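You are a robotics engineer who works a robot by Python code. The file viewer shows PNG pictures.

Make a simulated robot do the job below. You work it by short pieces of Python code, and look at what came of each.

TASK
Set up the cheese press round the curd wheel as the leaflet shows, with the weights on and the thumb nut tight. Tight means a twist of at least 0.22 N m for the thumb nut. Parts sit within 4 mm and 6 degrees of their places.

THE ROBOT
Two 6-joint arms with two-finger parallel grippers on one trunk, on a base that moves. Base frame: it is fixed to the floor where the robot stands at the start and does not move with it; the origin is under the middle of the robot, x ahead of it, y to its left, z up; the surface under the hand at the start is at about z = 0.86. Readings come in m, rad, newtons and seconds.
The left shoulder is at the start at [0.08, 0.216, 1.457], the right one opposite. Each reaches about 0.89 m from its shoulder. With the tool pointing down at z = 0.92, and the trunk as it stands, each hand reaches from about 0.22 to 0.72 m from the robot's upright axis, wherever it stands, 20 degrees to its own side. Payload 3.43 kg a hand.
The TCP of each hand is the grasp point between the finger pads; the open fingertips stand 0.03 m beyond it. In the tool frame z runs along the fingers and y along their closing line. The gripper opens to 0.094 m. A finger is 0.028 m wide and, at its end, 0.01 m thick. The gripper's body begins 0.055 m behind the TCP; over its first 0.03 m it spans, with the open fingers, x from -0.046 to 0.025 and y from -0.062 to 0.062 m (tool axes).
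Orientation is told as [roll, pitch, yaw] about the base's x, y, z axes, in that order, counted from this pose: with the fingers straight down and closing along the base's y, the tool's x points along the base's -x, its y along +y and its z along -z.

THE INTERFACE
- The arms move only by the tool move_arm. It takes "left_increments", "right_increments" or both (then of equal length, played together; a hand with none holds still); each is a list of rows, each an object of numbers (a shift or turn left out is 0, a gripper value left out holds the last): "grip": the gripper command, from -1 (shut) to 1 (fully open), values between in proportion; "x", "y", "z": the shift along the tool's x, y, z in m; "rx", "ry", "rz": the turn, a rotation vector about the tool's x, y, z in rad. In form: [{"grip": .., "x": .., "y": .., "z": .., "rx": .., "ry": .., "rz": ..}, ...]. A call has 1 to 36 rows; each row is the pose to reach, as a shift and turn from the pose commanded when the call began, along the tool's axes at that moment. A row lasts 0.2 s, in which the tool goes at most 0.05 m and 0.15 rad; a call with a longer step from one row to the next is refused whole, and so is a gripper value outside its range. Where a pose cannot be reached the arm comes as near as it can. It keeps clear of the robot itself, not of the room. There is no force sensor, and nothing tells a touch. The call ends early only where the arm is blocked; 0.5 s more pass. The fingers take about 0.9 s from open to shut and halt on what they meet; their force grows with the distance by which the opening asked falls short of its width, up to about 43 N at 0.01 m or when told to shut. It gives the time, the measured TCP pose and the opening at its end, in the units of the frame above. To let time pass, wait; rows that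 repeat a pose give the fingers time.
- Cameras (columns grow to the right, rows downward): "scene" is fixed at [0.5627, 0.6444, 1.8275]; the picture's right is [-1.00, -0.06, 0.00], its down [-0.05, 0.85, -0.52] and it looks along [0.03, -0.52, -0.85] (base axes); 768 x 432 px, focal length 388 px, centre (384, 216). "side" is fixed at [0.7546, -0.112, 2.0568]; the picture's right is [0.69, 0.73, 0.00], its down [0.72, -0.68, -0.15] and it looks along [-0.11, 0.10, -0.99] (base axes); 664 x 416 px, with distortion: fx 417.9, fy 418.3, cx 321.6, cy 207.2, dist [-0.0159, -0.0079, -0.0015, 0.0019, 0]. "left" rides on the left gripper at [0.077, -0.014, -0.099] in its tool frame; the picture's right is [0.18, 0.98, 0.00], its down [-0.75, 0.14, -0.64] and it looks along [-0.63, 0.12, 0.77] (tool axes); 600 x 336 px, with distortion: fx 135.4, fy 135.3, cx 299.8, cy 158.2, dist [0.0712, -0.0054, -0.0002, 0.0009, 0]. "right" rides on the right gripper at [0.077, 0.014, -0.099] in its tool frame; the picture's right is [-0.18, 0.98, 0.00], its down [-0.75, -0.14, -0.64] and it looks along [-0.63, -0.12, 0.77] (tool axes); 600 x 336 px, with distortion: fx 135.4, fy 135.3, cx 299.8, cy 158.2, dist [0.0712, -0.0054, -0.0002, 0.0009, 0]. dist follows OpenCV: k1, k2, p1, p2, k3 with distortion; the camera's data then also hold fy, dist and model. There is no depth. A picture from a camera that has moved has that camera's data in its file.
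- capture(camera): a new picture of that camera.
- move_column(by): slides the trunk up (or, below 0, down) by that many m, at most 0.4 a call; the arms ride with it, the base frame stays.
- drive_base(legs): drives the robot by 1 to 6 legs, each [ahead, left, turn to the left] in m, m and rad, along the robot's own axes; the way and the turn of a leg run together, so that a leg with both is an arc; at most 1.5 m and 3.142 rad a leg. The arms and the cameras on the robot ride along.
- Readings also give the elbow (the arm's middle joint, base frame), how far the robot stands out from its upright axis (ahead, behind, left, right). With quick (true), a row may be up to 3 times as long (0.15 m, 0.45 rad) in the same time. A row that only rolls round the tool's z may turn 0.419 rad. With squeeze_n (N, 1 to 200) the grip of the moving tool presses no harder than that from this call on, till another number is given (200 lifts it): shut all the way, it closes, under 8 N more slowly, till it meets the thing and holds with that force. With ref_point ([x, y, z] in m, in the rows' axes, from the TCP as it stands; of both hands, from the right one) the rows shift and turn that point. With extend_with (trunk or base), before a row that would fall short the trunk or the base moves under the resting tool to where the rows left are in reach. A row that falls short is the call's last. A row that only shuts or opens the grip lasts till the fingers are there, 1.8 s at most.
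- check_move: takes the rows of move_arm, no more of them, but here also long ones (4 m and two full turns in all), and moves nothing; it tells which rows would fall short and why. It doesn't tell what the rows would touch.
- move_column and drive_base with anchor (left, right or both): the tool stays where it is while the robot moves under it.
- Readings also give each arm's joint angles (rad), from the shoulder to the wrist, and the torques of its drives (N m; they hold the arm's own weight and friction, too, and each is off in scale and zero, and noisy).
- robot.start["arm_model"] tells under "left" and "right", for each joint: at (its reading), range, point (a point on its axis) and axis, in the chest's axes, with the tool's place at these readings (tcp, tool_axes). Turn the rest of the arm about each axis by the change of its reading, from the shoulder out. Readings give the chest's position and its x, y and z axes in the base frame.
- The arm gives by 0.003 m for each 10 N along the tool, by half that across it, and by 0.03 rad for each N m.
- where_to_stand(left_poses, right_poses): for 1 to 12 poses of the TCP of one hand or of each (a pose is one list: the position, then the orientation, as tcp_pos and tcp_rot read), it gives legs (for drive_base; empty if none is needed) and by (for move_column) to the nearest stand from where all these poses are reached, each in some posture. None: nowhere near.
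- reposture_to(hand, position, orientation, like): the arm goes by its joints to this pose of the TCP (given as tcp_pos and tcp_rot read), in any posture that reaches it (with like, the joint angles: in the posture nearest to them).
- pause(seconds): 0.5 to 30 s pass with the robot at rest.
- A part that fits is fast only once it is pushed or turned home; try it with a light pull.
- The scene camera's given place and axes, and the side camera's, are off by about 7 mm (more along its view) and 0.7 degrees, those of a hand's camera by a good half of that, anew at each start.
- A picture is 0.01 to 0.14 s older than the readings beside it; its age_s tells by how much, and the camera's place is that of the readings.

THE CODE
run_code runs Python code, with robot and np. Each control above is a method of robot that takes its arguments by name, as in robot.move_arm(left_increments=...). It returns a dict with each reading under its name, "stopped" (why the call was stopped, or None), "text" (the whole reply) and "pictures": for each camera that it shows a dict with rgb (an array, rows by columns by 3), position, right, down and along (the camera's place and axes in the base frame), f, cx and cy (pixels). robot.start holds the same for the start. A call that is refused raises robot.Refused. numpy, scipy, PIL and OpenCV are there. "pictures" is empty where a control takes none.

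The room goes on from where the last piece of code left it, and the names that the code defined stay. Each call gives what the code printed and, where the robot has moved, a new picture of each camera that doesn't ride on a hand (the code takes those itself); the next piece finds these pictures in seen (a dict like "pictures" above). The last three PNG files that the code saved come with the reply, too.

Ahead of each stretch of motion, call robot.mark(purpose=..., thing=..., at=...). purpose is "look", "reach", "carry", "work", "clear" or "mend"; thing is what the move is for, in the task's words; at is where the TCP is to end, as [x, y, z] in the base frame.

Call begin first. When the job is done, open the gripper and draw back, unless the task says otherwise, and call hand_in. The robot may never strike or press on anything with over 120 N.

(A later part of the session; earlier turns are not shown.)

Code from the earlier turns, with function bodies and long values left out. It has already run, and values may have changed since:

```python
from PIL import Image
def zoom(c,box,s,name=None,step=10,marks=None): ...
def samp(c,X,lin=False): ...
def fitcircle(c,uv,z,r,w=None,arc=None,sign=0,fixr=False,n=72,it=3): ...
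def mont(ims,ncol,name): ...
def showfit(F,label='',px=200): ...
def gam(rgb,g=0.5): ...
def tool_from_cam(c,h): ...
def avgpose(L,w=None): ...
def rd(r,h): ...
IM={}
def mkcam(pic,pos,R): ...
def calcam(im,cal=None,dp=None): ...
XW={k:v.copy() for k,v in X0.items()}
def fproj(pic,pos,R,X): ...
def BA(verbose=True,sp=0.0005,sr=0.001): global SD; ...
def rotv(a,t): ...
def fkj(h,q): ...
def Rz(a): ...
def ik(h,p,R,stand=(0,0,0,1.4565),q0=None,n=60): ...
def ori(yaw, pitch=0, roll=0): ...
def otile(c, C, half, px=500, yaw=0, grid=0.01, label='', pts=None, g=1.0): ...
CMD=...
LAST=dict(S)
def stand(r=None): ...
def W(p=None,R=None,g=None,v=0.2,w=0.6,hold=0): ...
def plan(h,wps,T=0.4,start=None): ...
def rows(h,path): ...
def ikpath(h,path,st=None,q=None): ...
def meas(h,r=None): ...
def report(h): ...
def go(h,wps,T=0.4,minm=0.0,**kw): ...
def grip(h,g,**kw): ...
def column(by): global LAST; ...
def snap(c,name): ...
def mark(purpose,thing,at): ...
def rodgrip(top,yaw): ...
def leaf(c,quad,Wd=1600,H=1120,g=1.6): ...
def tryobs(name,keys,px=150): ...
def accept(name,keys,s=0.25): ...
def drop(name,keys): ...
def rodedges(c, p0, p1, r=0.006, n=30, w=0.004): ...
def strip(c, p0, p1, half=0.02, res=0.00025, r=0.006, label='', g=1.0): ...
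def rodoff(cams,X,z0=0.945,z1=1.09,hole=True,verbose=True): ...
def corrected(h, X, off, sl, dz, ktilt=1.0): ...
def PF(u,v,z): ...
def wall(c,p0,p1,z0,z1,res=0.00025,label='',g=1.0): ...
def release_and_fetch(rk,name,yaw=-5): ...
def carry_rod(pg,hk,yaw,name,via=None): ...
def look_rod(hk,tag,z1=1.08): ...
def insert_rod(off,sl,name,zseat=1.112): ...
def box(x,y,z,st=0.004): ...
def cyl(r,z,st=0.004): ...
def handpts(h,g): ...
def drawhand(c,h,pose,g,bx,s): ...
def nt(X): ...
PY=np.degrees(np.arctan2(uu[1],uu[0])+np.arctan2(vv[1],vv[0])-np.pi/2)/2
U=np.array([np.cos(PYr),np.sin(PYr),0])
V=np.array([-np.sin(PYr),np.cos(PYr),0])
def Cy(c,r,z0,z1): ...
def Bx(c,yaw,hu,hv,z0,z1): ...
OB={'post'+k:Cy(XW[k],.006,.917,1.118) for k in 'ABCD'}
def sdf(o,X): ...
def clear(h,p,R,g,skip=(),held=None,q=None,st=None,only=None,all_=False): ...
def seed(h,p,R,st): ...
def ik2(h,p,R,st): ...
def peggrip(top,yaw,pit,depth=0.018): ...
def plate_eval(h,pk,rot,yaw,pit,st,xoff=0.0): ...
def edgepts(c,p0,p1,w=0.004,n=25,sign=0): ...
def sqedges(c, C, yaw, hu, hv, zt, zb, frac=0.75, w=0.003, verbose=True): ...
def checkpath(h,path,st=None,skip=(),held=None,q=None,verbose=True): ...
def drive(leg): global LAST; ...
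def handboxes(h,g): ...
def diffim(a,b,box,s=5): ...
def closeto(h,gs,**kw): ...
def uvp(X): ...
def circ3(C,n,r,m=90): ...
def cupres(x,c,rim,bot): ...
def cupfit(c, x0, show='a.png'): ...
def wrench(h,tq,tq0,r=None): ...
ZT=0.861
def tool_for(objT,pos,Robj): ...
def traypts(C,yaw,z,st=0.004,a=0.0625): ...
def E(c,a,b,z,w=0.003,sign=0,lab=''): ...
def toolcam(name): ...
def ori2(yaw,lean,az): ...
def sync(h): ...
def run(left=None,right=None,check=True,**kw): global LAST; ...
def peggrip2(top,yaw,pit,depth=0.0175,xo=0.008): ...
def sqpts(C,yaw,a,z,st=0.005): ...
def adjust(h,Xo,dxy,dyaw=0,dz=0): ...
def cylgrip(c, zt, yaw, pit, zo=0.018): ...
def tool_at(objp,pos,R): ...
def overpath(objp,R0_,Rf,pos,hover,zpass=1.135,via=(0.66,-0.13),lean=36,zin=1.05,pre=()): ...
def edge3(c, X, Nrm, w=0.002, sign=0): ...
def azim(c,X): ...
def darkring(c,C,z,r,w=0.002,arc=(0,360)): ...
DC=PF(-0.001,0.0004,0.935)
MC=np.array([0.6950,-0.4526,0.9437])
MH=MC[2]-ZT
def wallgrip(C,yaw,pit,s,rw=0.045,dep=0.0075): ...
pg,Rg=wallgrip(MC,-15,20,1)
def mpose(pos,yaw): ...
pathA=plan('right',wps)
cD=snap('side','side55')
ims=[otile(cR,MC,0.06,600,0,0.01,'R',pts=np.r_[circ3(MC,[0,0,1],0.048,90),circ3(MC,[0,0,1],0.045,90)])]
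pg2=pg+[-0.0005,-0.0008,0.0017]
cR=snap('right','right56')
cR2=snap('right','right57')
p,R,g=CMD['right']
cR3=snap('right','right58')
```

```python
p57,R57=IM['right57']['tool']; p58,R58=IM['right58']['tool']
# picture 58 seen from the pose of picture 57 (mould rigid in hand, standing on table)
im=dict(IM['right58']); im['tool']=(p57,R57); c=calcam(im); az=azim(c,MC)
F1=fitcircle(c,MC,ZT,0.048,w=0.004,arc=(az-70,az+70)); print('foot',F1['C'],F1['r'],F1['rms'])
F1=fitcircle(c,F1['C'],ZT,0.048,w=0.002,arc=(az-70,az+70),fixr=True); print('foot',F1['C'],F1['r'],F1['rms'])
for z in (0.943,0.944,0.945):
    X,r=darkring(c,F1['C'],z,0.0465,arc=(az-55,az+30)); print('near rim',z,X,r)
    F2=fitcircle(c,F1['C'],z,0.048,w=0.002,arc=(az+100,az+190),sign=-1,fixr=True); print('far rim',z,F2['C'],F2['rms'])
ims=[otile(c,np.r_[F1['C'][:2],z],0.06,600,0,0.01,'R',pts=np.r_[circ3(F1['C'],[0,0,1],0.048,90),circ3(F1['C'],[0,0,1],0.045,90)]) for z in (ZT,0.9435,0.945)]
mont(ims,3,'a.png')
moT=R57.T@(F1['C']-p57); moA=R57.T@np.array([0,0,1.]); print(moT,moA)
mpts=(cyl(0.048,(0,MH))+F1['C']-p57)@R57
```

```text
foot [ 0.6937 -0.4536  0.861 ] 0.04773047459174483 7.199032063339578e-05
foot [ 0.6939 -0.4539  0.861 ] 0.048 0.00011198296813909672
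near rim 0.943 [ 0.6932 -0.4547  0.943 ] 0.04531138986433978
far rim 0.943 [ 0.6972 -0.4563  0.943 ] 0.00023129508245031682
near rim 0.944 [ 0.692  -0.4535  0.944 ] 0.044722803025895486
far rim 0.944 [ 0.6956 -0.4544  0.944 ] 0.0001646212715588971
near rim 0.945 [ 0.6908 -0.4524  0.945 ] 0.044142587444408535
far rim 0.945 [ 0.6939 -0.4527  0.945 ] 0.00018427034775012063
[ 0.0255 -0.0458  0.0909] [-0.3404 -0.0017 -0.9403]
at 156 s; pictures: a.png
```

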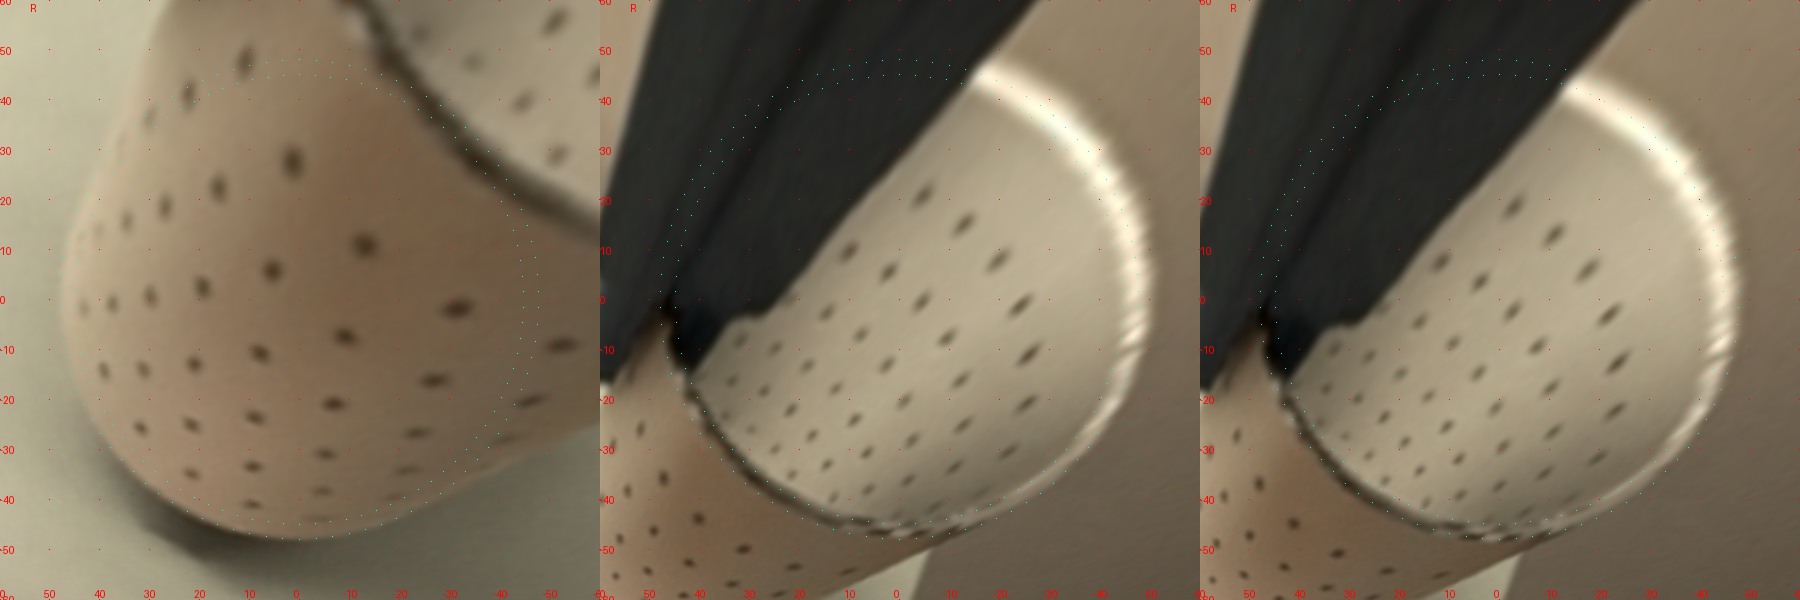

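```python
z=0.999
wps=[W(*mpose([0.60,-0.27,z],-15),v=0.22),W(*mpose(PF(0.001,-0.17,z),-20),v=0.2),W(*mpose(PF(0.001,-0.07,z),-15),v=0.13),W(*mpose(np.r_[DC[:2],z],25),v=0.08,w=0.5),W(hold=0.2),W(*mpose(np.r_[DC[:2],0.944],25),v=0.05)]
pathB=plan('right',wps)
ms,qs_,w=checkpath('right',pathB,skip=('mould','curd'),held=mpts)
for p_,R_,g_ in pathB[-12:]: X=p_+R_@moT; print(uvp(X),round(X[2],4),end='; ')
assert ms.min()>0.03 and min(v[0] for v in w.values())>0.008
run(right=pathB)
cR=snap('right','right59'); cS=snap('scene','scene59'); cD=snap('side','side59')
p,R=IM['right59']['tool']; Xm=p+R@moT; print(Xm,uvp(Xm),R@moA)
Image.fromarray(gam(cR['rgb'],0.8)).resize((1500,840),Image.BICUBIC).save('a.png')
mont([otile(cR,np.r_[DC[:2],0.931],0.07,600,PY,0.01,'R',pts=circ3(DC,[0,0,1],0.0435,90),g=0.7),otile(cS,np.r_[DC[:2],0.931],0.07,600,PY,0.01,'S',pts=circ3(DC,[0,0,1],0.0435,90),g=0.7),otile(cD,np.r_[DC[:2],0.983],0.07,600,PY,0.01,'D')],3,'b.png')
```

```text
right 30 rows; ik margin 0.07 at 11; held-tray 10@29 held-disc 10@29 held-p4 11@28 held-p3 12@29 held-p1 12@28 held-p2 13@29 held-postB 13@14
[  1.9 -37. ] 0.999; [  1.5 -26.7] 0.999; [  0.8 -16.2] 0.999; [-0.2 -6. ] 0.999; [-0.9 -0.4] 0.9984; [-1.   0.4] 0.9936; [-1.   0.4] 0.9843; [-1.   0.4] 0.9744; [-1.   0.4] 0.9644; [-1.   0.4] 0.9544; [-1.   0.4] 0.9467; [-1.   0.4] 0.944; right t=162.9 tcp [0.5541 0.1113 1.037 ] err mm [-0.8  0.8 -1.1] mrad [-2.9  1.6  4.9] w 0.0046 tq [0.46, 14.7, -1.93, 7.51, -0.04, 0.58, -0.01] chest z 1.5026
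[0.5799 0.0723 0.9433] [-1.8  0.2] [0.0007 0.0005 1.    ]
at 163 s; pictures: scene, side, a.png, b.png
```

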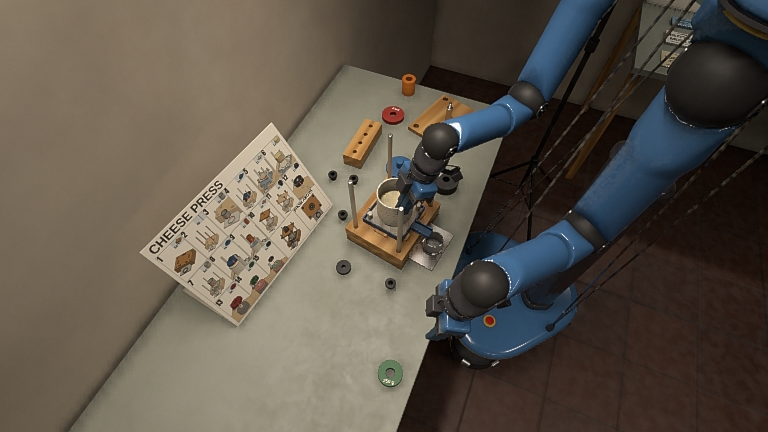

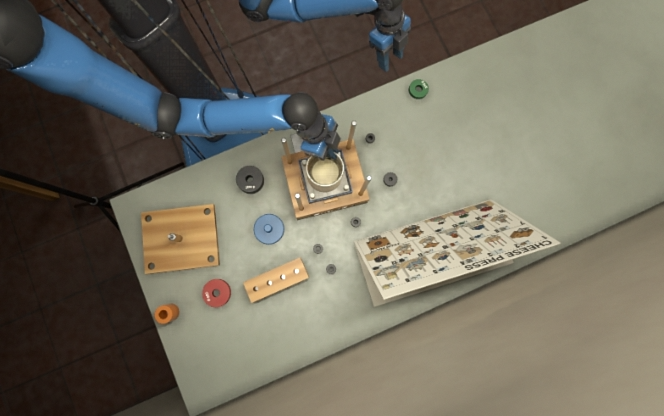

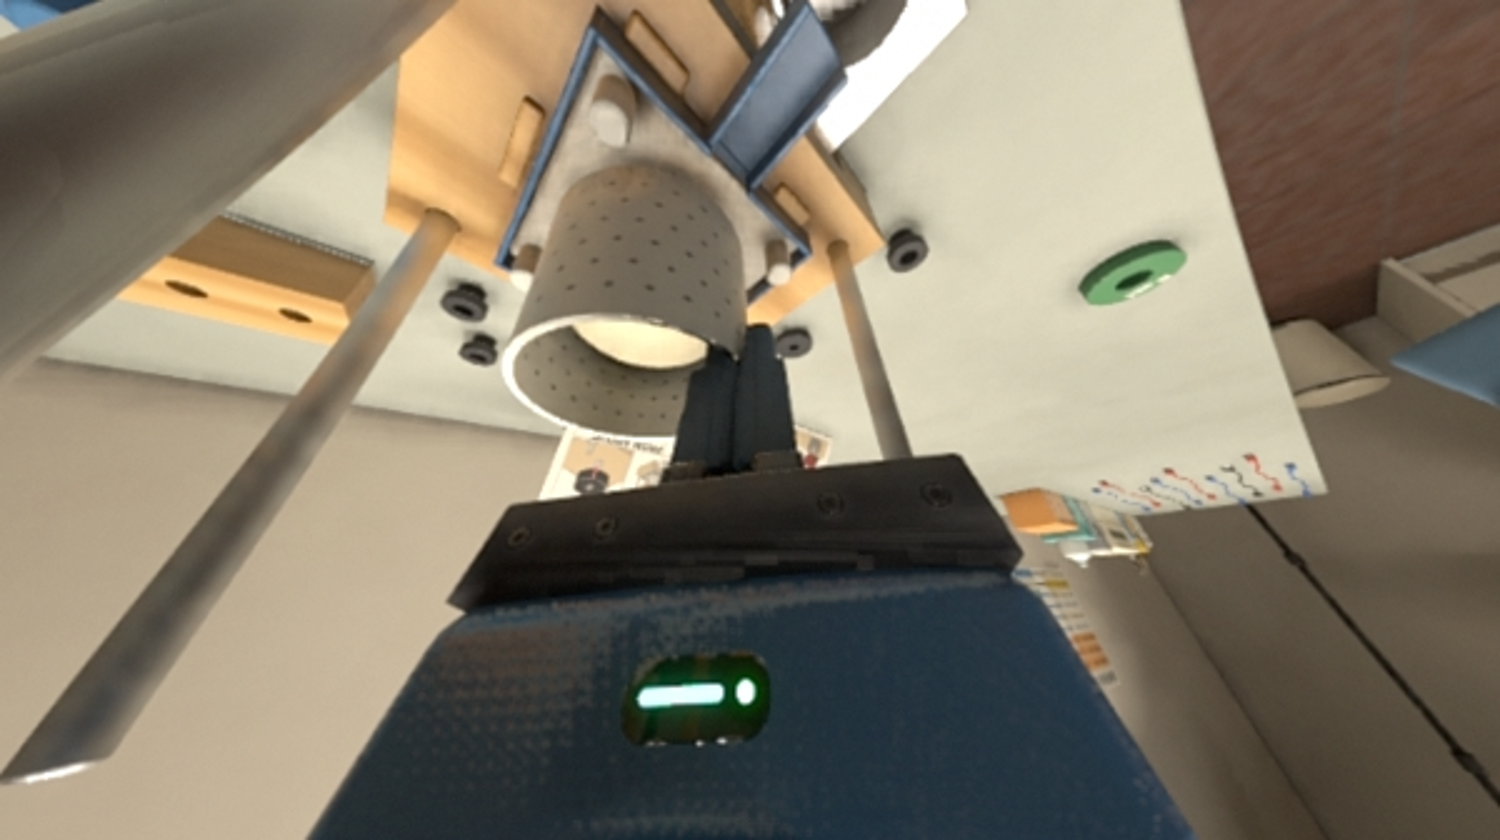

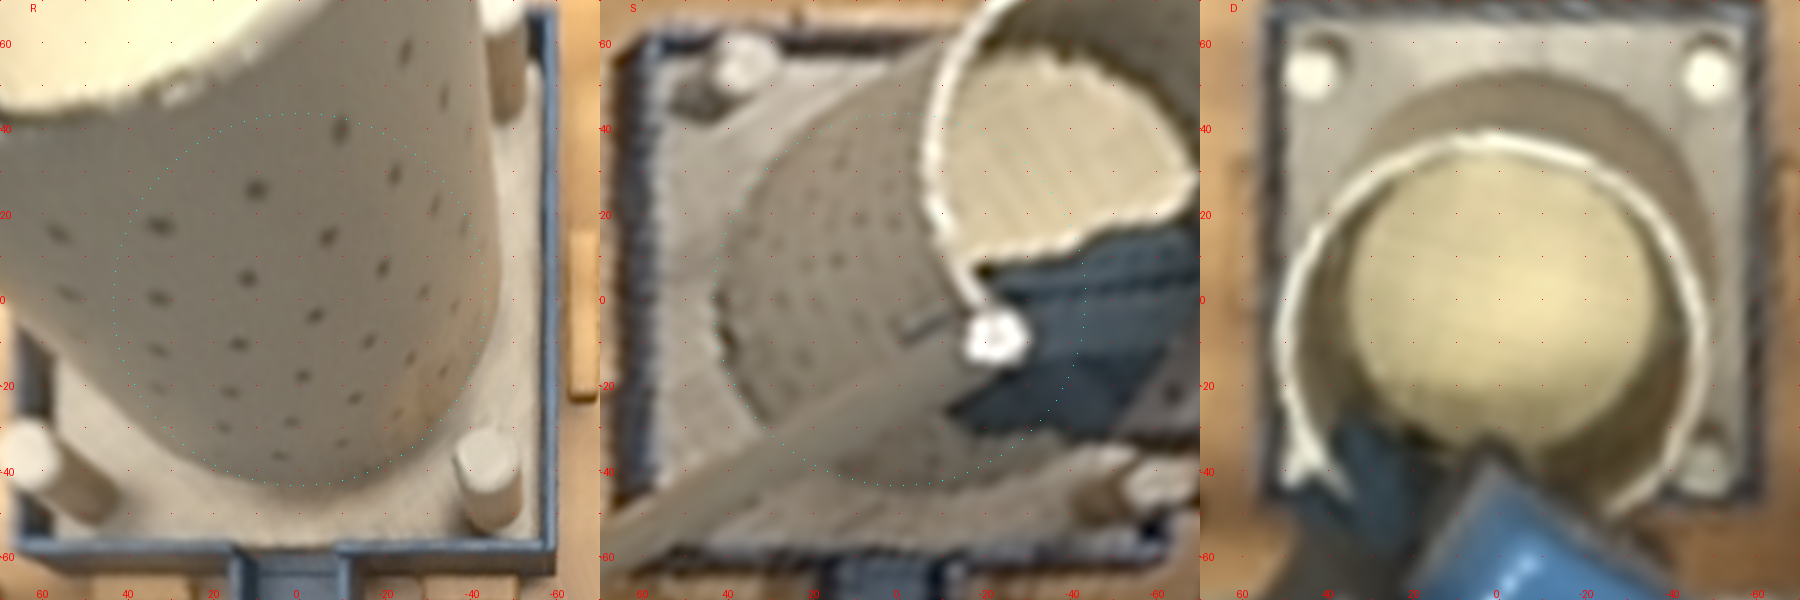

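```python
def pegs(c,which,z=0.9525):
    out={}
    for (a,b) in which:
        X=PF(-0.001+a*0.0465,0.0004+b*0.0465,z); F=fitcircle(c,X,z,0.006,w=0.003,sign=-1); out[(a,b)]=uvp(F['C'])-np.array([a,b])*46.5; print('  peg',a,b,uvp(F['C']),round(F['r']*1e3,1),round(F['rms']*1e3,2))
    return np.mean(list(out.values()),0)
A4=[(1,1),(1,-1),(-1,1),(-1,-1)]
for n in ('side55','scene55'):
    print(n); print(pegs(calcam(IM[n]),A4))
print('right59'); print(pegs(cR,[(1,-1),(-1,1),(-1,-1)]))
az=azim(cR,DC); F=fitcircle(cR,Xm,Xm[2],0.0477,w=0.003,arc=(az-65,az+65),fixr=True,sign=1); print('R foot',uvp(F['C']),F['rms'])
az=azim(cS,DC); F=fitcircle(cS,Xm,Xm[2],0.0477,w=0.003,arc=(az-80,az-35,az+25,az+60),fixr=True,sign=1); print('S foot',uvp(F['C']),F['rms'])
az=azim(cD,DC); F=fitcircle(cD,Xm,Xm[2],0.0477,w=0.003,arc=(az-60,az+60),fixr=True,sign=1); print('D foot',uvp(F['C']),F['rms'])
def brightring(c,C,z,r,arc=(0,360)):
    from scipy.optimize import minimize
    th=np.radians(np.concatenate([np.linspace(a,b,int((b-a)/3)) for a,b in np.reshape(arc,(-1,2))])); D=np.stack([np.cos(th),np.sin(th),0*th],-1)
    f=lambda p: -samp(c,np.r_[p[:2],z]+D*r).sum(1).mean()
    o=minimize(lambda q:f(C[:2]+q*1e-3),[0,0],method='Nelder-Mead',options=dict(initial_simplex=np.r_[[[0,0]],np.eye(2)*0.7],xatol=0.02,fatol=0.01))
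    return np.r_[C[:2]+o.x*1e-3,z]
print('D rim',uvp(brightring(cD,Xm,Xm[2]+0.0837,0.0463,(-150,85))),'S rim',uvp(brightring(cS,Xm,Xm[2]+0.0837,0.0463,(-100,70))))
```

```text
side55
  peg 1 1 [46.1 48.6] 5.9 0.22
  peg 1 -1 [ 45.9 -48.5] 6.4 0.21
  peg -1 1 [-48.3  48.3] 6.1 0.19
  peg -1 -1 [-48.6 -47.2] 6.2 0.32
[-1.225  0.3  ]
scene55
  peg 1 1 [46.2 47.5] 6.3 0.52
  peg 1 -1 [ 45.7 -47.4] 6.0 0.24
  peg -1 1 [-47.4  46.5] 2.0 0.12
  peg -1 -1 [-48.5 -46. ] 6.4 0.26
[-1.    0.15]
right59
  peg 1 -1 [ 45.7 -47.6] 5.6 0.38
  peg -1 1 [-47.2  48.9] 6.6 0.2
  peg -1 -1 [-48.6 -45. ] 6.4 0.15
[-1.2     0.9333]
R foot [-2.  0.] 0.00019749547109935983
S foot [-2.7  0.5] 0.0003424103198568437
D foot [-1.5 -1. ] 0.00021569132509709557
D rim [-1.7 -0.9] S rim [-2.7 -0.1]
at 163 s; pictures: none, as the robot has not moved
```

```python
p,R,g=CMD['right']; tq0=LAST['right_joint torques']
d=0.001*U+0.0007*V
go('right',[W(p+d+[0,0,-0.004],v=0.025),W(p+d+[0,0,-0.0142],v=0.02)],T=0.2)
print(wrench('right',LAST['right_joint torques'],tq0))
cR=snap('right','right60'); cS=snap('scene','scene60'); cD=snap('side','side60')
p,R=IM['right60']['tool']; Xm=p+R@moT; print(Xm,uvp(Xm),R@moA)
mont([zoom(calcam(IM['right59']),(190,30,370,190),5),zoom(cR,(190,30,370,190),5)],2,'a.png')
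print('D rim',uvp(brightring(cD,Xm,Xm[2]+0.0837,0.0463,(-150,85))),'S rim',uvp(brightring(cS,Xm,Xm[2]+0.0837,0.0463,(-100,70))))
```

```text
right t=164.0 tcp [0.5549 0.1114 1.0258] err mm [-1.3  0.8  1.9] mrad [-3.4  0.9  5.3] w 0.0046 tq [-0.73, 12.38, -1.64, 6.46, -0.09, 0.28, -0.01] chest z 1.5038
(array([ 3.9091, -0.2345,  2.8997]), array([0.1916, 0.7455, 0.1769]))
[0.581  0.0722 0.9317] [-0.9  0.7] [0.0001 0.0015 1.    ]
D rim [-0.8  0. ] S rim [-1.8  0.8]
at 164 s; pictures: scene, side, a.png
```

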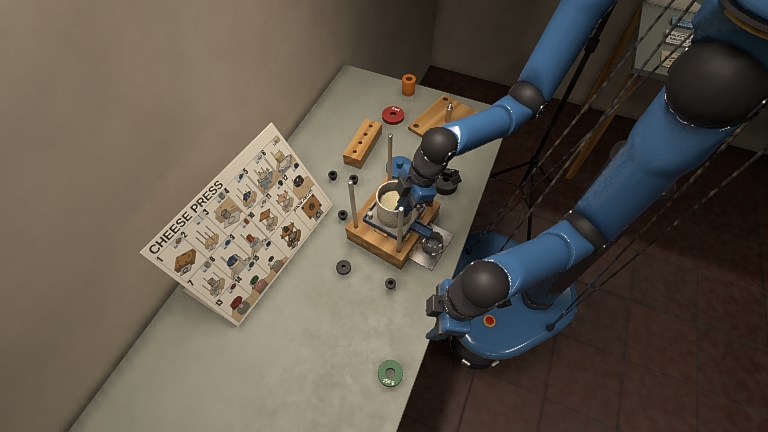

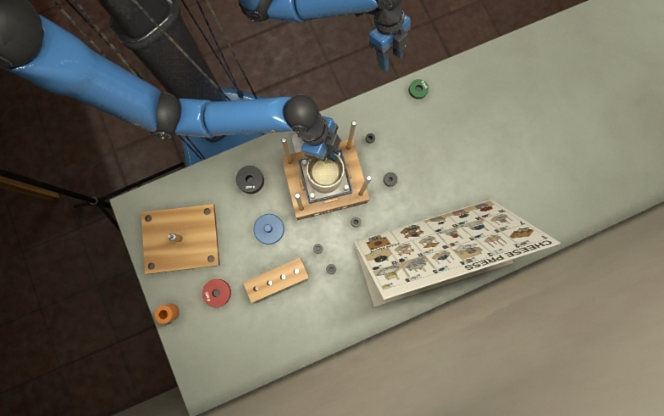

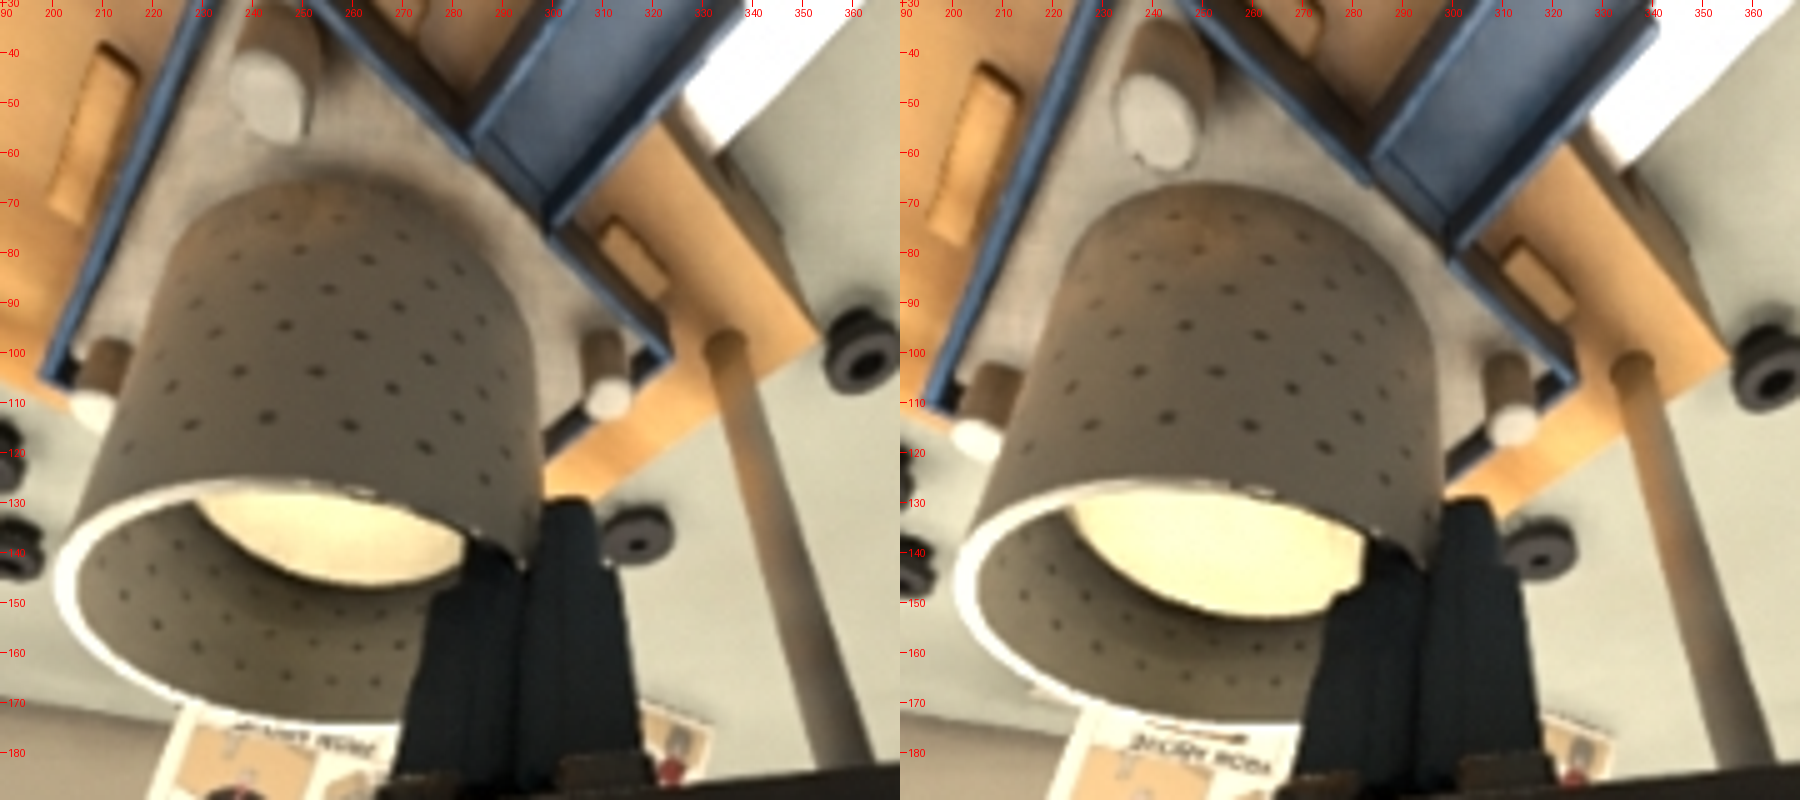

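```python
MP=PF(-0.0012,0.0004,0.931+0.084)
OB['mould']=Cy(MP,0.0485,0.931,MP[2])
FC=XW['foll'].copy(); KC=XW['knob'].copy(); ims=[]
for n in ('side55','side60','scene54','scene55'):
    c=calcam(IM[n])
    if n.startswith('side'):
        F=fitcircle(c,FC,FC[2],0.044,w=0.003); print(n,F['C'],F['r'],F['rms']); ims.append(showfit(F,px=450))
pk,Rk=cylgrip(KC,0.888,35,20,zo=0.021)
p,R,g=CMD['right']
wps=[W(p+[0,0,0.075],g=0.02,v=0.15),W(PF(-0.005,-0.03,1.105),ori(40,24),0.025,v=0.15),W(PF(-0.005,-0.17,1.10),ori(45,24),0.03,v=0.2),W(pk+[-0.015,-0.01,0.10],Rk,0.045,v=0.2),W(pk+[0,0,0.03],v=0.12)]
pathA=plan('right',wps,start=[p,R,0.02]); ms,qs,w=checkpath('right',pathA,skip=('mould',))
mont(ims,2,'a.png')
```

```text
side55 [ 0.5724 -0.1412  0.8697] 0.0447290833361452 0.00033955378052840865
side60 [ 0.5724 -0.1412  0.8697] 0.044697991829044784 0.0003053054493145531
right 17 rows; ik margin 0.23 at 8; curd 16@0 knob 17@16 postC 18@6 postD 28@1 postB 33@6 foll 35@16 table 45@16
at 164 s; pictures: a.png
```

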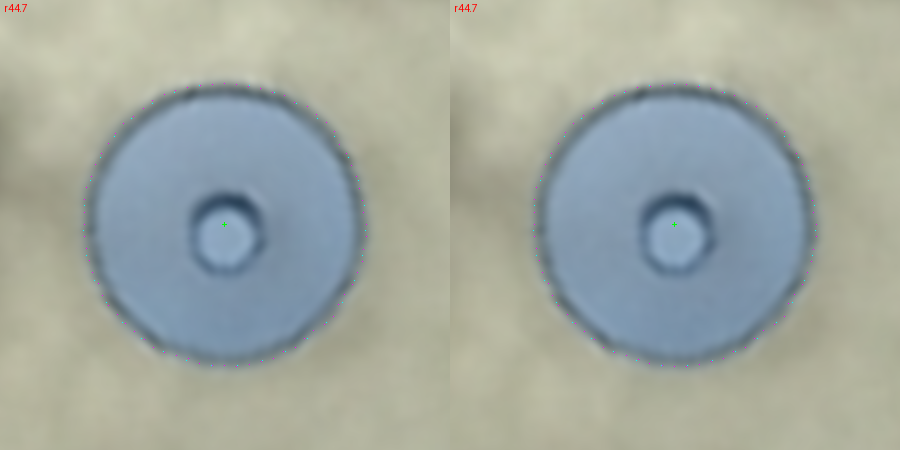

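```python
p,R,g=CMD['right']
mark('clear','mould',p+[0,0,0.075])
grip('right',0.02)
mark('reach','follower',pk)
pathA=plan('right',wps)
run(right=pathA)
cR=snap('right','right61'); cS=snap('scene','scene61'); cD=snap('side','side61')
Image.fromarray(gam(cR['rgb'],0.8)).resize((1500,840),Image.BICUBIC).save('a.png')
print('D rim',uvp(brightring(cD,MP,MP[2],0.0463)),'S rim',uvp(brightring(cS,MP,MP[2],0.0463,(-150,70))))
mont([otile(cR,np.r_[FC[:2],z],0.055,600,0,0.01,'R %.3f'%z,pts=np.r_[circ3(FC,[0,0,1],0.043,90),circ3(FC,[0,0,1],0.01,30)],g=0.7) for z in (ZT,FC[2],KC[2])],3,'b.png')
```

```text
right t=164.8 tcp [0.5546 0.1113 1.0225] err mm [-1.5  0.6 -1.4] mrad [-4.   2.1  5.5] w 0.0194 tq [-0.36, 14.5, -1.45, 7.39, -0.2, 0.49, 0.06] chest z 1.5016
right t=168.8 tcp [ 0.5686 -0.1463  0.9375] err mm [ 2.6 -1.1 -0.3] mrad [-1.7  1.4  2.6] w 0.0446 tq [0.13, 8.99, -1.7, 7.42, 0.25, 0.29, 0.02] chest z 1.5017
D rim [-1.  -0.4] S rim [-1.7  0.3]
at 169 s; pictures: scene, side, a.png, b.png
```

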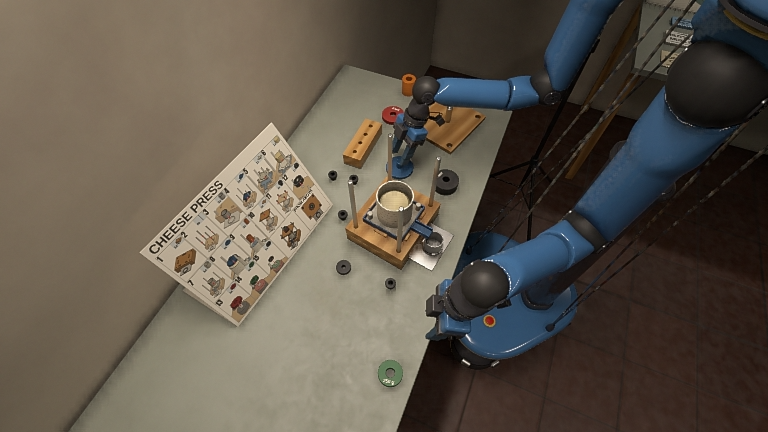

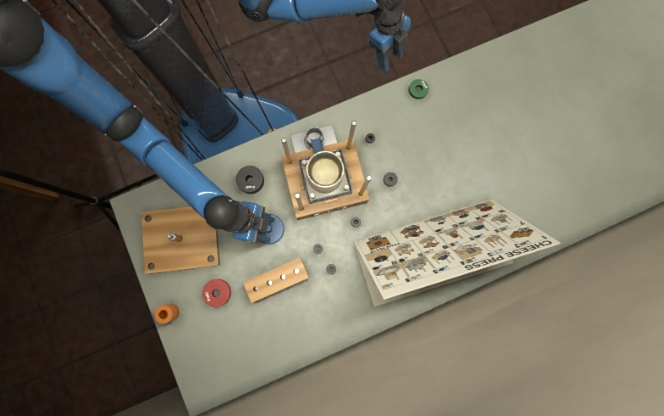

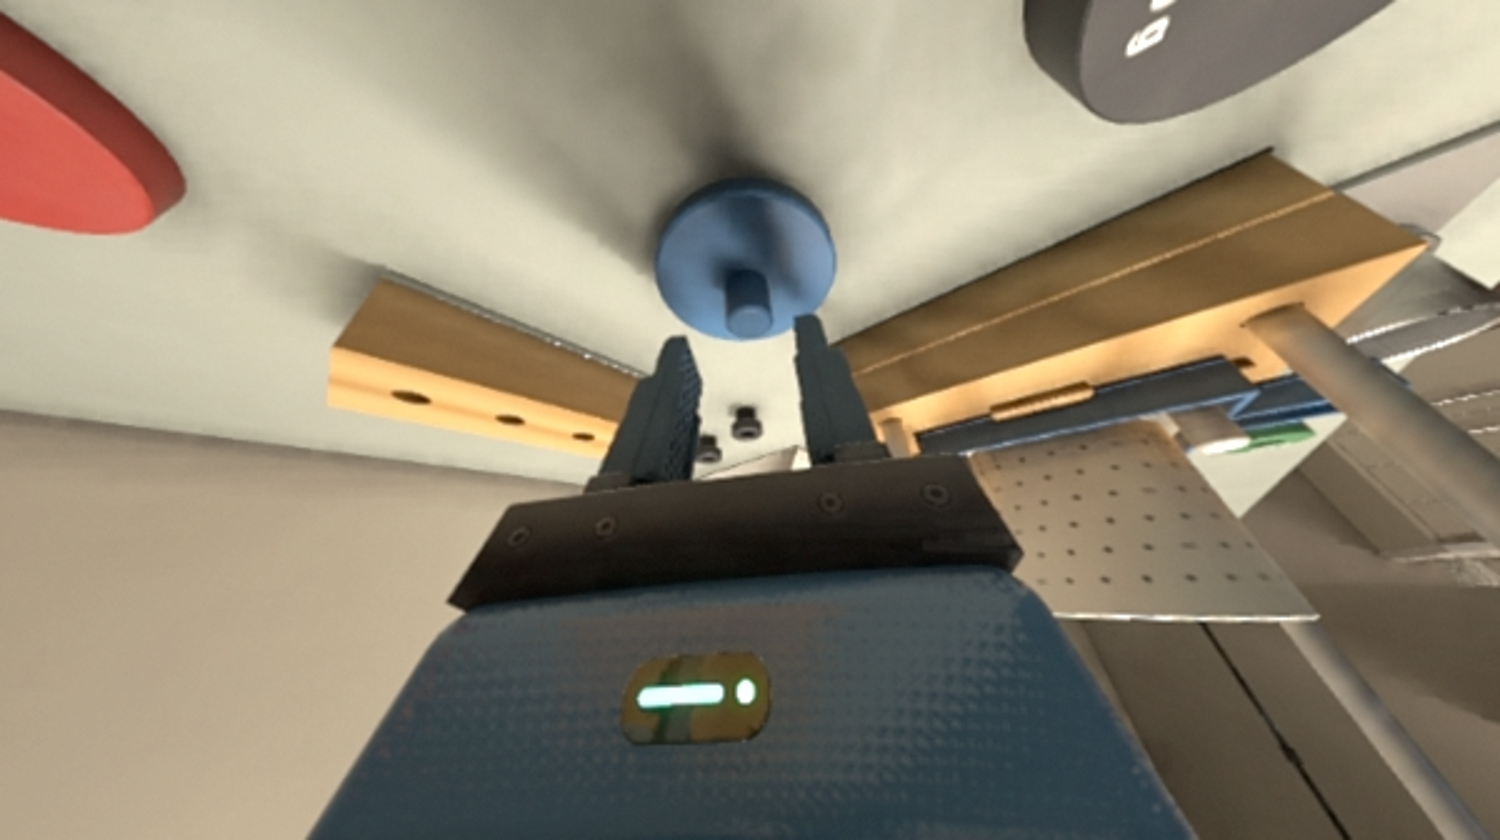

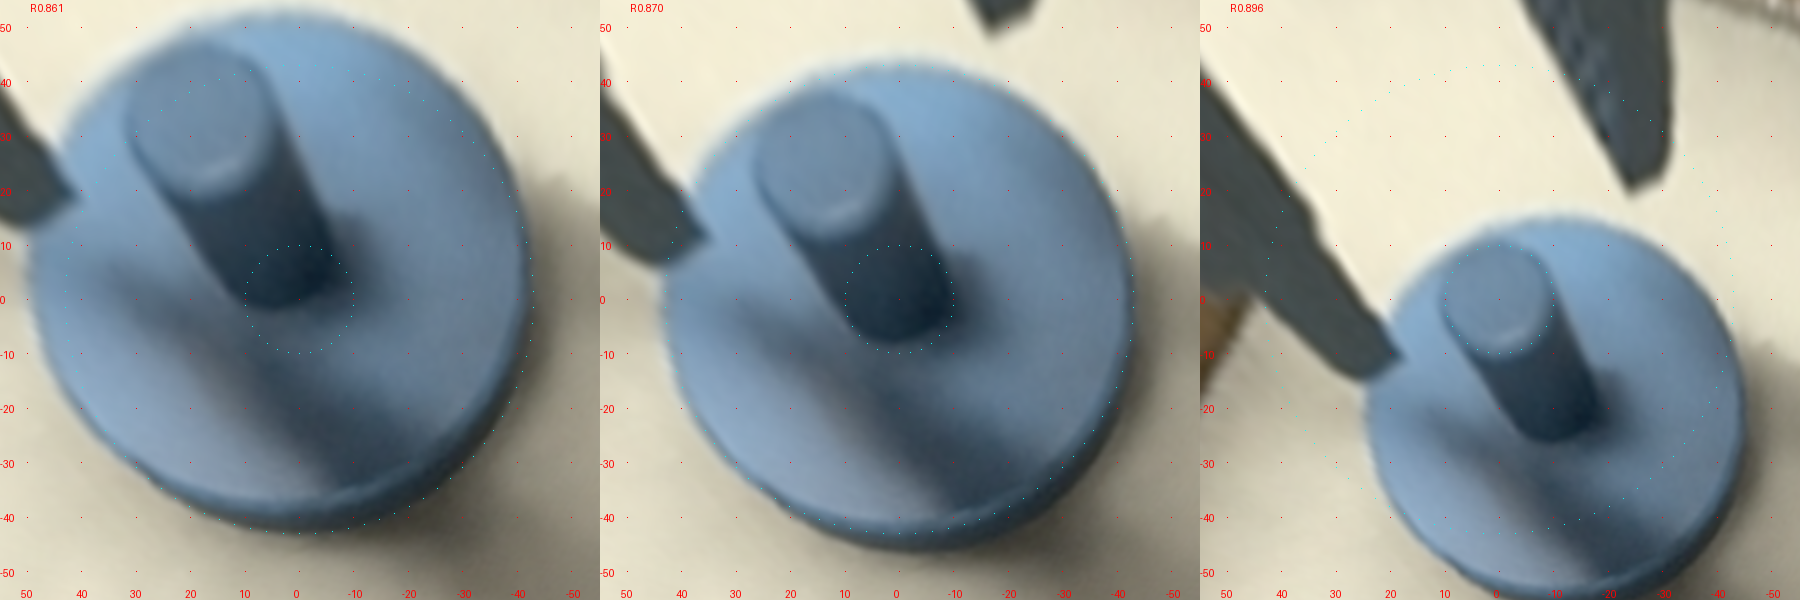

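```python
pk2=pk+[-0.0018,0.001,0.0012]
go('right',[W(pk2,g=0.034,v=0.07)],T=0.3)
cR=snap('right','right62')
F=fitcircle(cR,KC,0.8952,0.01,w=0.003,arc=(-60,130),fixr=True); p,R=IM['right62']['tool']; print('knob in tool',R.T@(F['C']-p))
closeto('right',[0.026,0.021,0.012],squeeze_n=30)
cR2=snap('right','right63')
mont([zoom(cR,(220,60,380,200),5),zoom(cR2,(220,60,380,200),5)],2,'a.png')
```

```text
right t=170.2 tcp [ 0.566  -0.1442  0.9079] err mm [ 1.7  0.1 -1.1] mrad [-3.  -2.   2.2] w 0.0345 tq [0.24, 8.55, -1.81, 7.02, 0.29, 0.26, 0.0] chest z 1.5017
knob in tool [-0.0058 -0.0017  0.0155]
right t=171.8 tcp [ 0.5659 -0.144   0.9082] err mm [ 1.7  0.3 -0.7] mrad [-1.3 -1.3  2.6] w 0.0209 tq [-0.2, 9.18, -1.64, 6.56, 0.19, 0.26, -0.05] chest z 1.5017
at 172 s; pictures: scene, side, a.png
```

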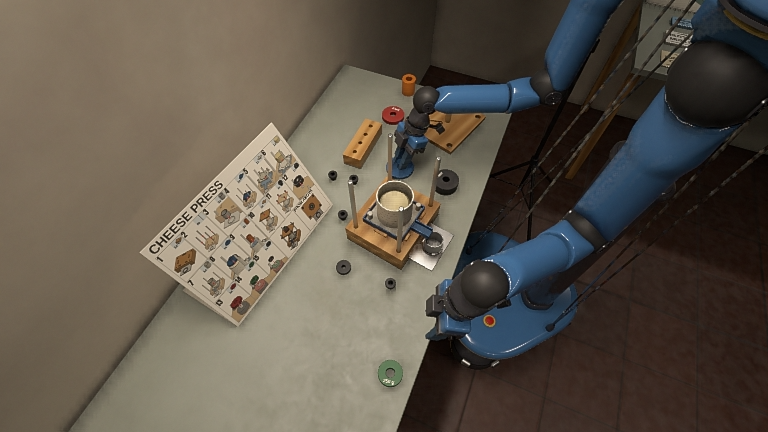

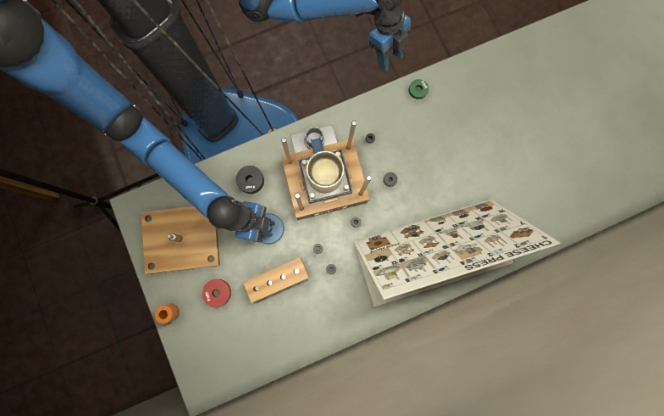

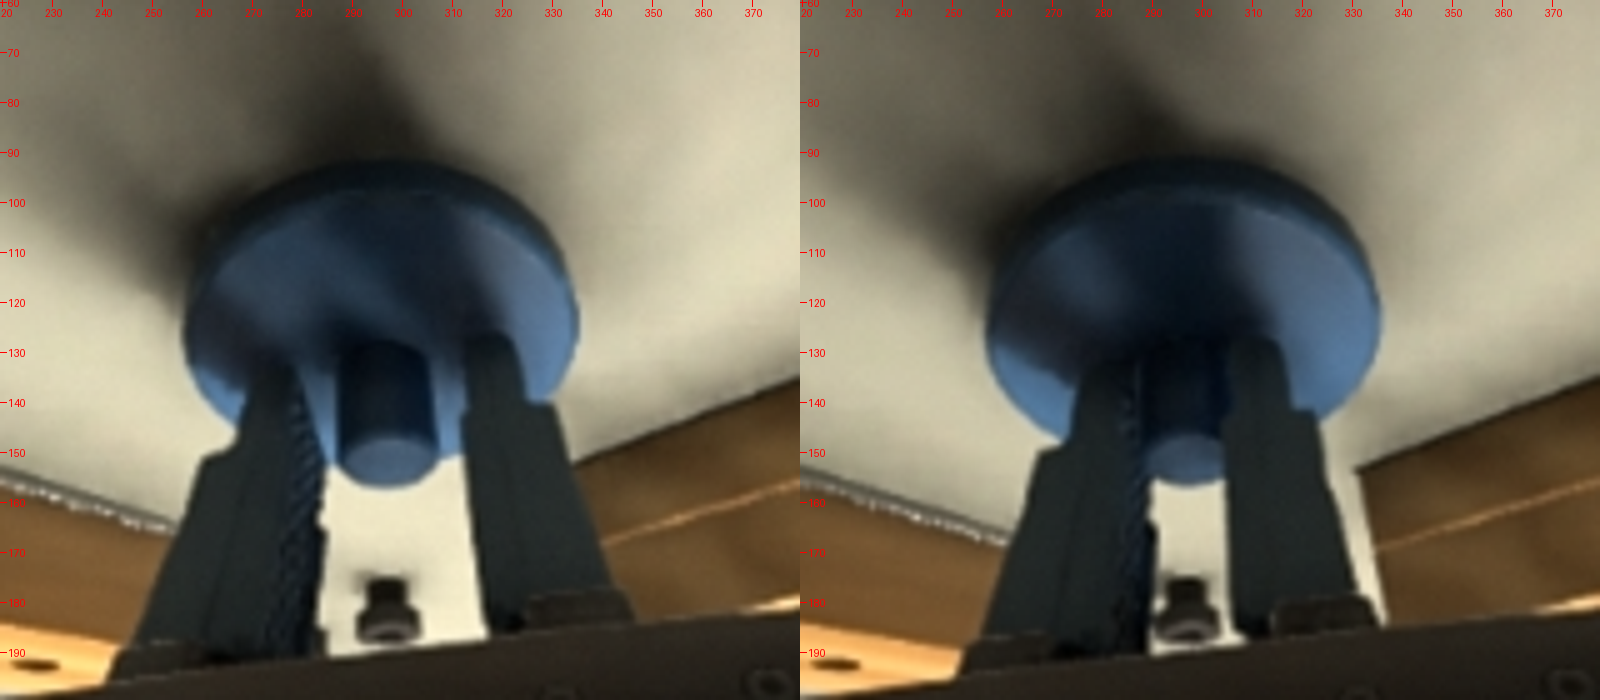

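```python
c=cR2; az=azim(c,FC); p63,R63=IM['right63']['tool']
for z in (0.869,0.870,0.871):
    F=fitcircle(c,FC,z,0.043,w=0.003,arc=(az+95,az+125,az-125,az-95),sign=1); print('sides',z,F['C'],F['r'],F['rms'])
for z in (0.861,0.862,0.863):
    F1=fitcircle(c,FC,z,0.043,w=0.003,arc=(az-70,az+70),sign=1); print('foot',z,F1['C'],F1['r'],F1['rms'])
F=fitcircle(c,FC,0.870,0.043,w=0.003,arc=(az+95,az+125,az-125,az-95),sign=1,fixr=True); F1=fitcircle(c,FC,0.862,0.043,w=0.003,arc=(az-70,az+70),sign=1,fixr=True); print(F['C'],F1['C'])
foT=R63.T@(np.r_[(F['C'][:2]+F1['C'][:2])/2,ZT]-p63); print(foT)
fpts=(cyl(0.043,(0,0.01))+p63+R63@foT-p63)@R63
def fpose(pos,yaw,pit=20): 
    R=ori(yaw,pit); return tool_at(foT,pos,R),R
p,R,g=CMD['right']
wps=[W(p+[0,0,0.04],v=0.12),W(*fpose(PF(0.03,-0.19,1.055),50,22),v=0.2),W(*fpose(PF(0,-0.14,1.06),58,22),v=0.16),W(*fpose(PF(0,-0.03,1.06),58,22),v=0.14),W(*fpose(np.r_[MP[:2],1.045],56),v=0.08),W(*fpose(np.r_[MP[:2],1.024],56),v=0.05)]
pathB=plan('right',wps); ms,qs,w=checkpath('right',pathB,skip=('foll','knob'),held=fpts)
```

```text
sides 0.869 [ 0.572  -0.1404  0.869 ] 0.044079091296420604 0.00015089739954622997
sides 0.87 [ 0.5707 -0.1411  0.87  ] 0.04372162239049365 0.0001297732509165754
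sides 0.871 [ 0.57   -0.1414  0.871 ] 0.04323390576898329 0.00015037566626113774
foot 0.861 [ 0.572  -0.1403  0.861 ] 0.04361673554109654 9.922028619211917e-05
foot 0.862 [ 0.5711 -0.1407  0.862 ] 0.0432225213270995 9.480808631348592e-05
foot 0.863 [ 0.5702 -0.1412  0.863 ] 0.04283764587420689 9.446925284345084e-05
[ 0.5722 -0.1407  0.87  ] [ 0.5709 -0.1408  0.862 ]
[ 0.0094 -0.0007  0.0467]
right 19 rows; ik margin 0.12 at 8; held-table 8@0 held-mould 9@18 held-postC 19@10 held-postB 20@10 table 22@0 mould 23@18 postC 30@18
at 172 s; pictures: none, as the robot has not moved
```

```python
mark('carry','follower',fpose(np.r_[MP[:2],0.984],56)[0])
run(right=pathB)
cR=snap('right','right64'); cS=snap('scene','scene64'); cD=snap('side','side64')
p,R=IM['right64']['tool']; Xf=p+R@foT; print(Xf,uvp(Xf),R@R63[2])
mont([zoom(cR2,(220,50,380,200),5),zoom(cR,(220,50,380,200),5)],2,'a.png')
mont([otile(cR,MP,0.06,600,PY,0.01,'R',pts=np.r_[circ3(MP,[0,0,1],0.0478,90),circ3(MP,[0,0,1],0.045,90)],g=0.7),otile(cS,MP,0.06,600,PY,0.01,'S',g=0.7),otile(cD,MP,0.06,600,PY,0.01,'D')],3,'b.png')
```

```text
right t=176.1 tcp [0.5743 0.065  1.0705] err mm [-1.7 -1.5 -0.6] mrad [ 2.1 -6.6  6.2] w 0.0208 tq [-0.57, 13.79, -1.41, 7.53, 0.05, 0.59, 0.04] chest z 1.5017
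[0.579  0.0703 1.0237] [-1.7 -1.9] [-0.0042 -0.0031  1.    ]
at 176 s; pictures: scene, side, a.png, b.png
```

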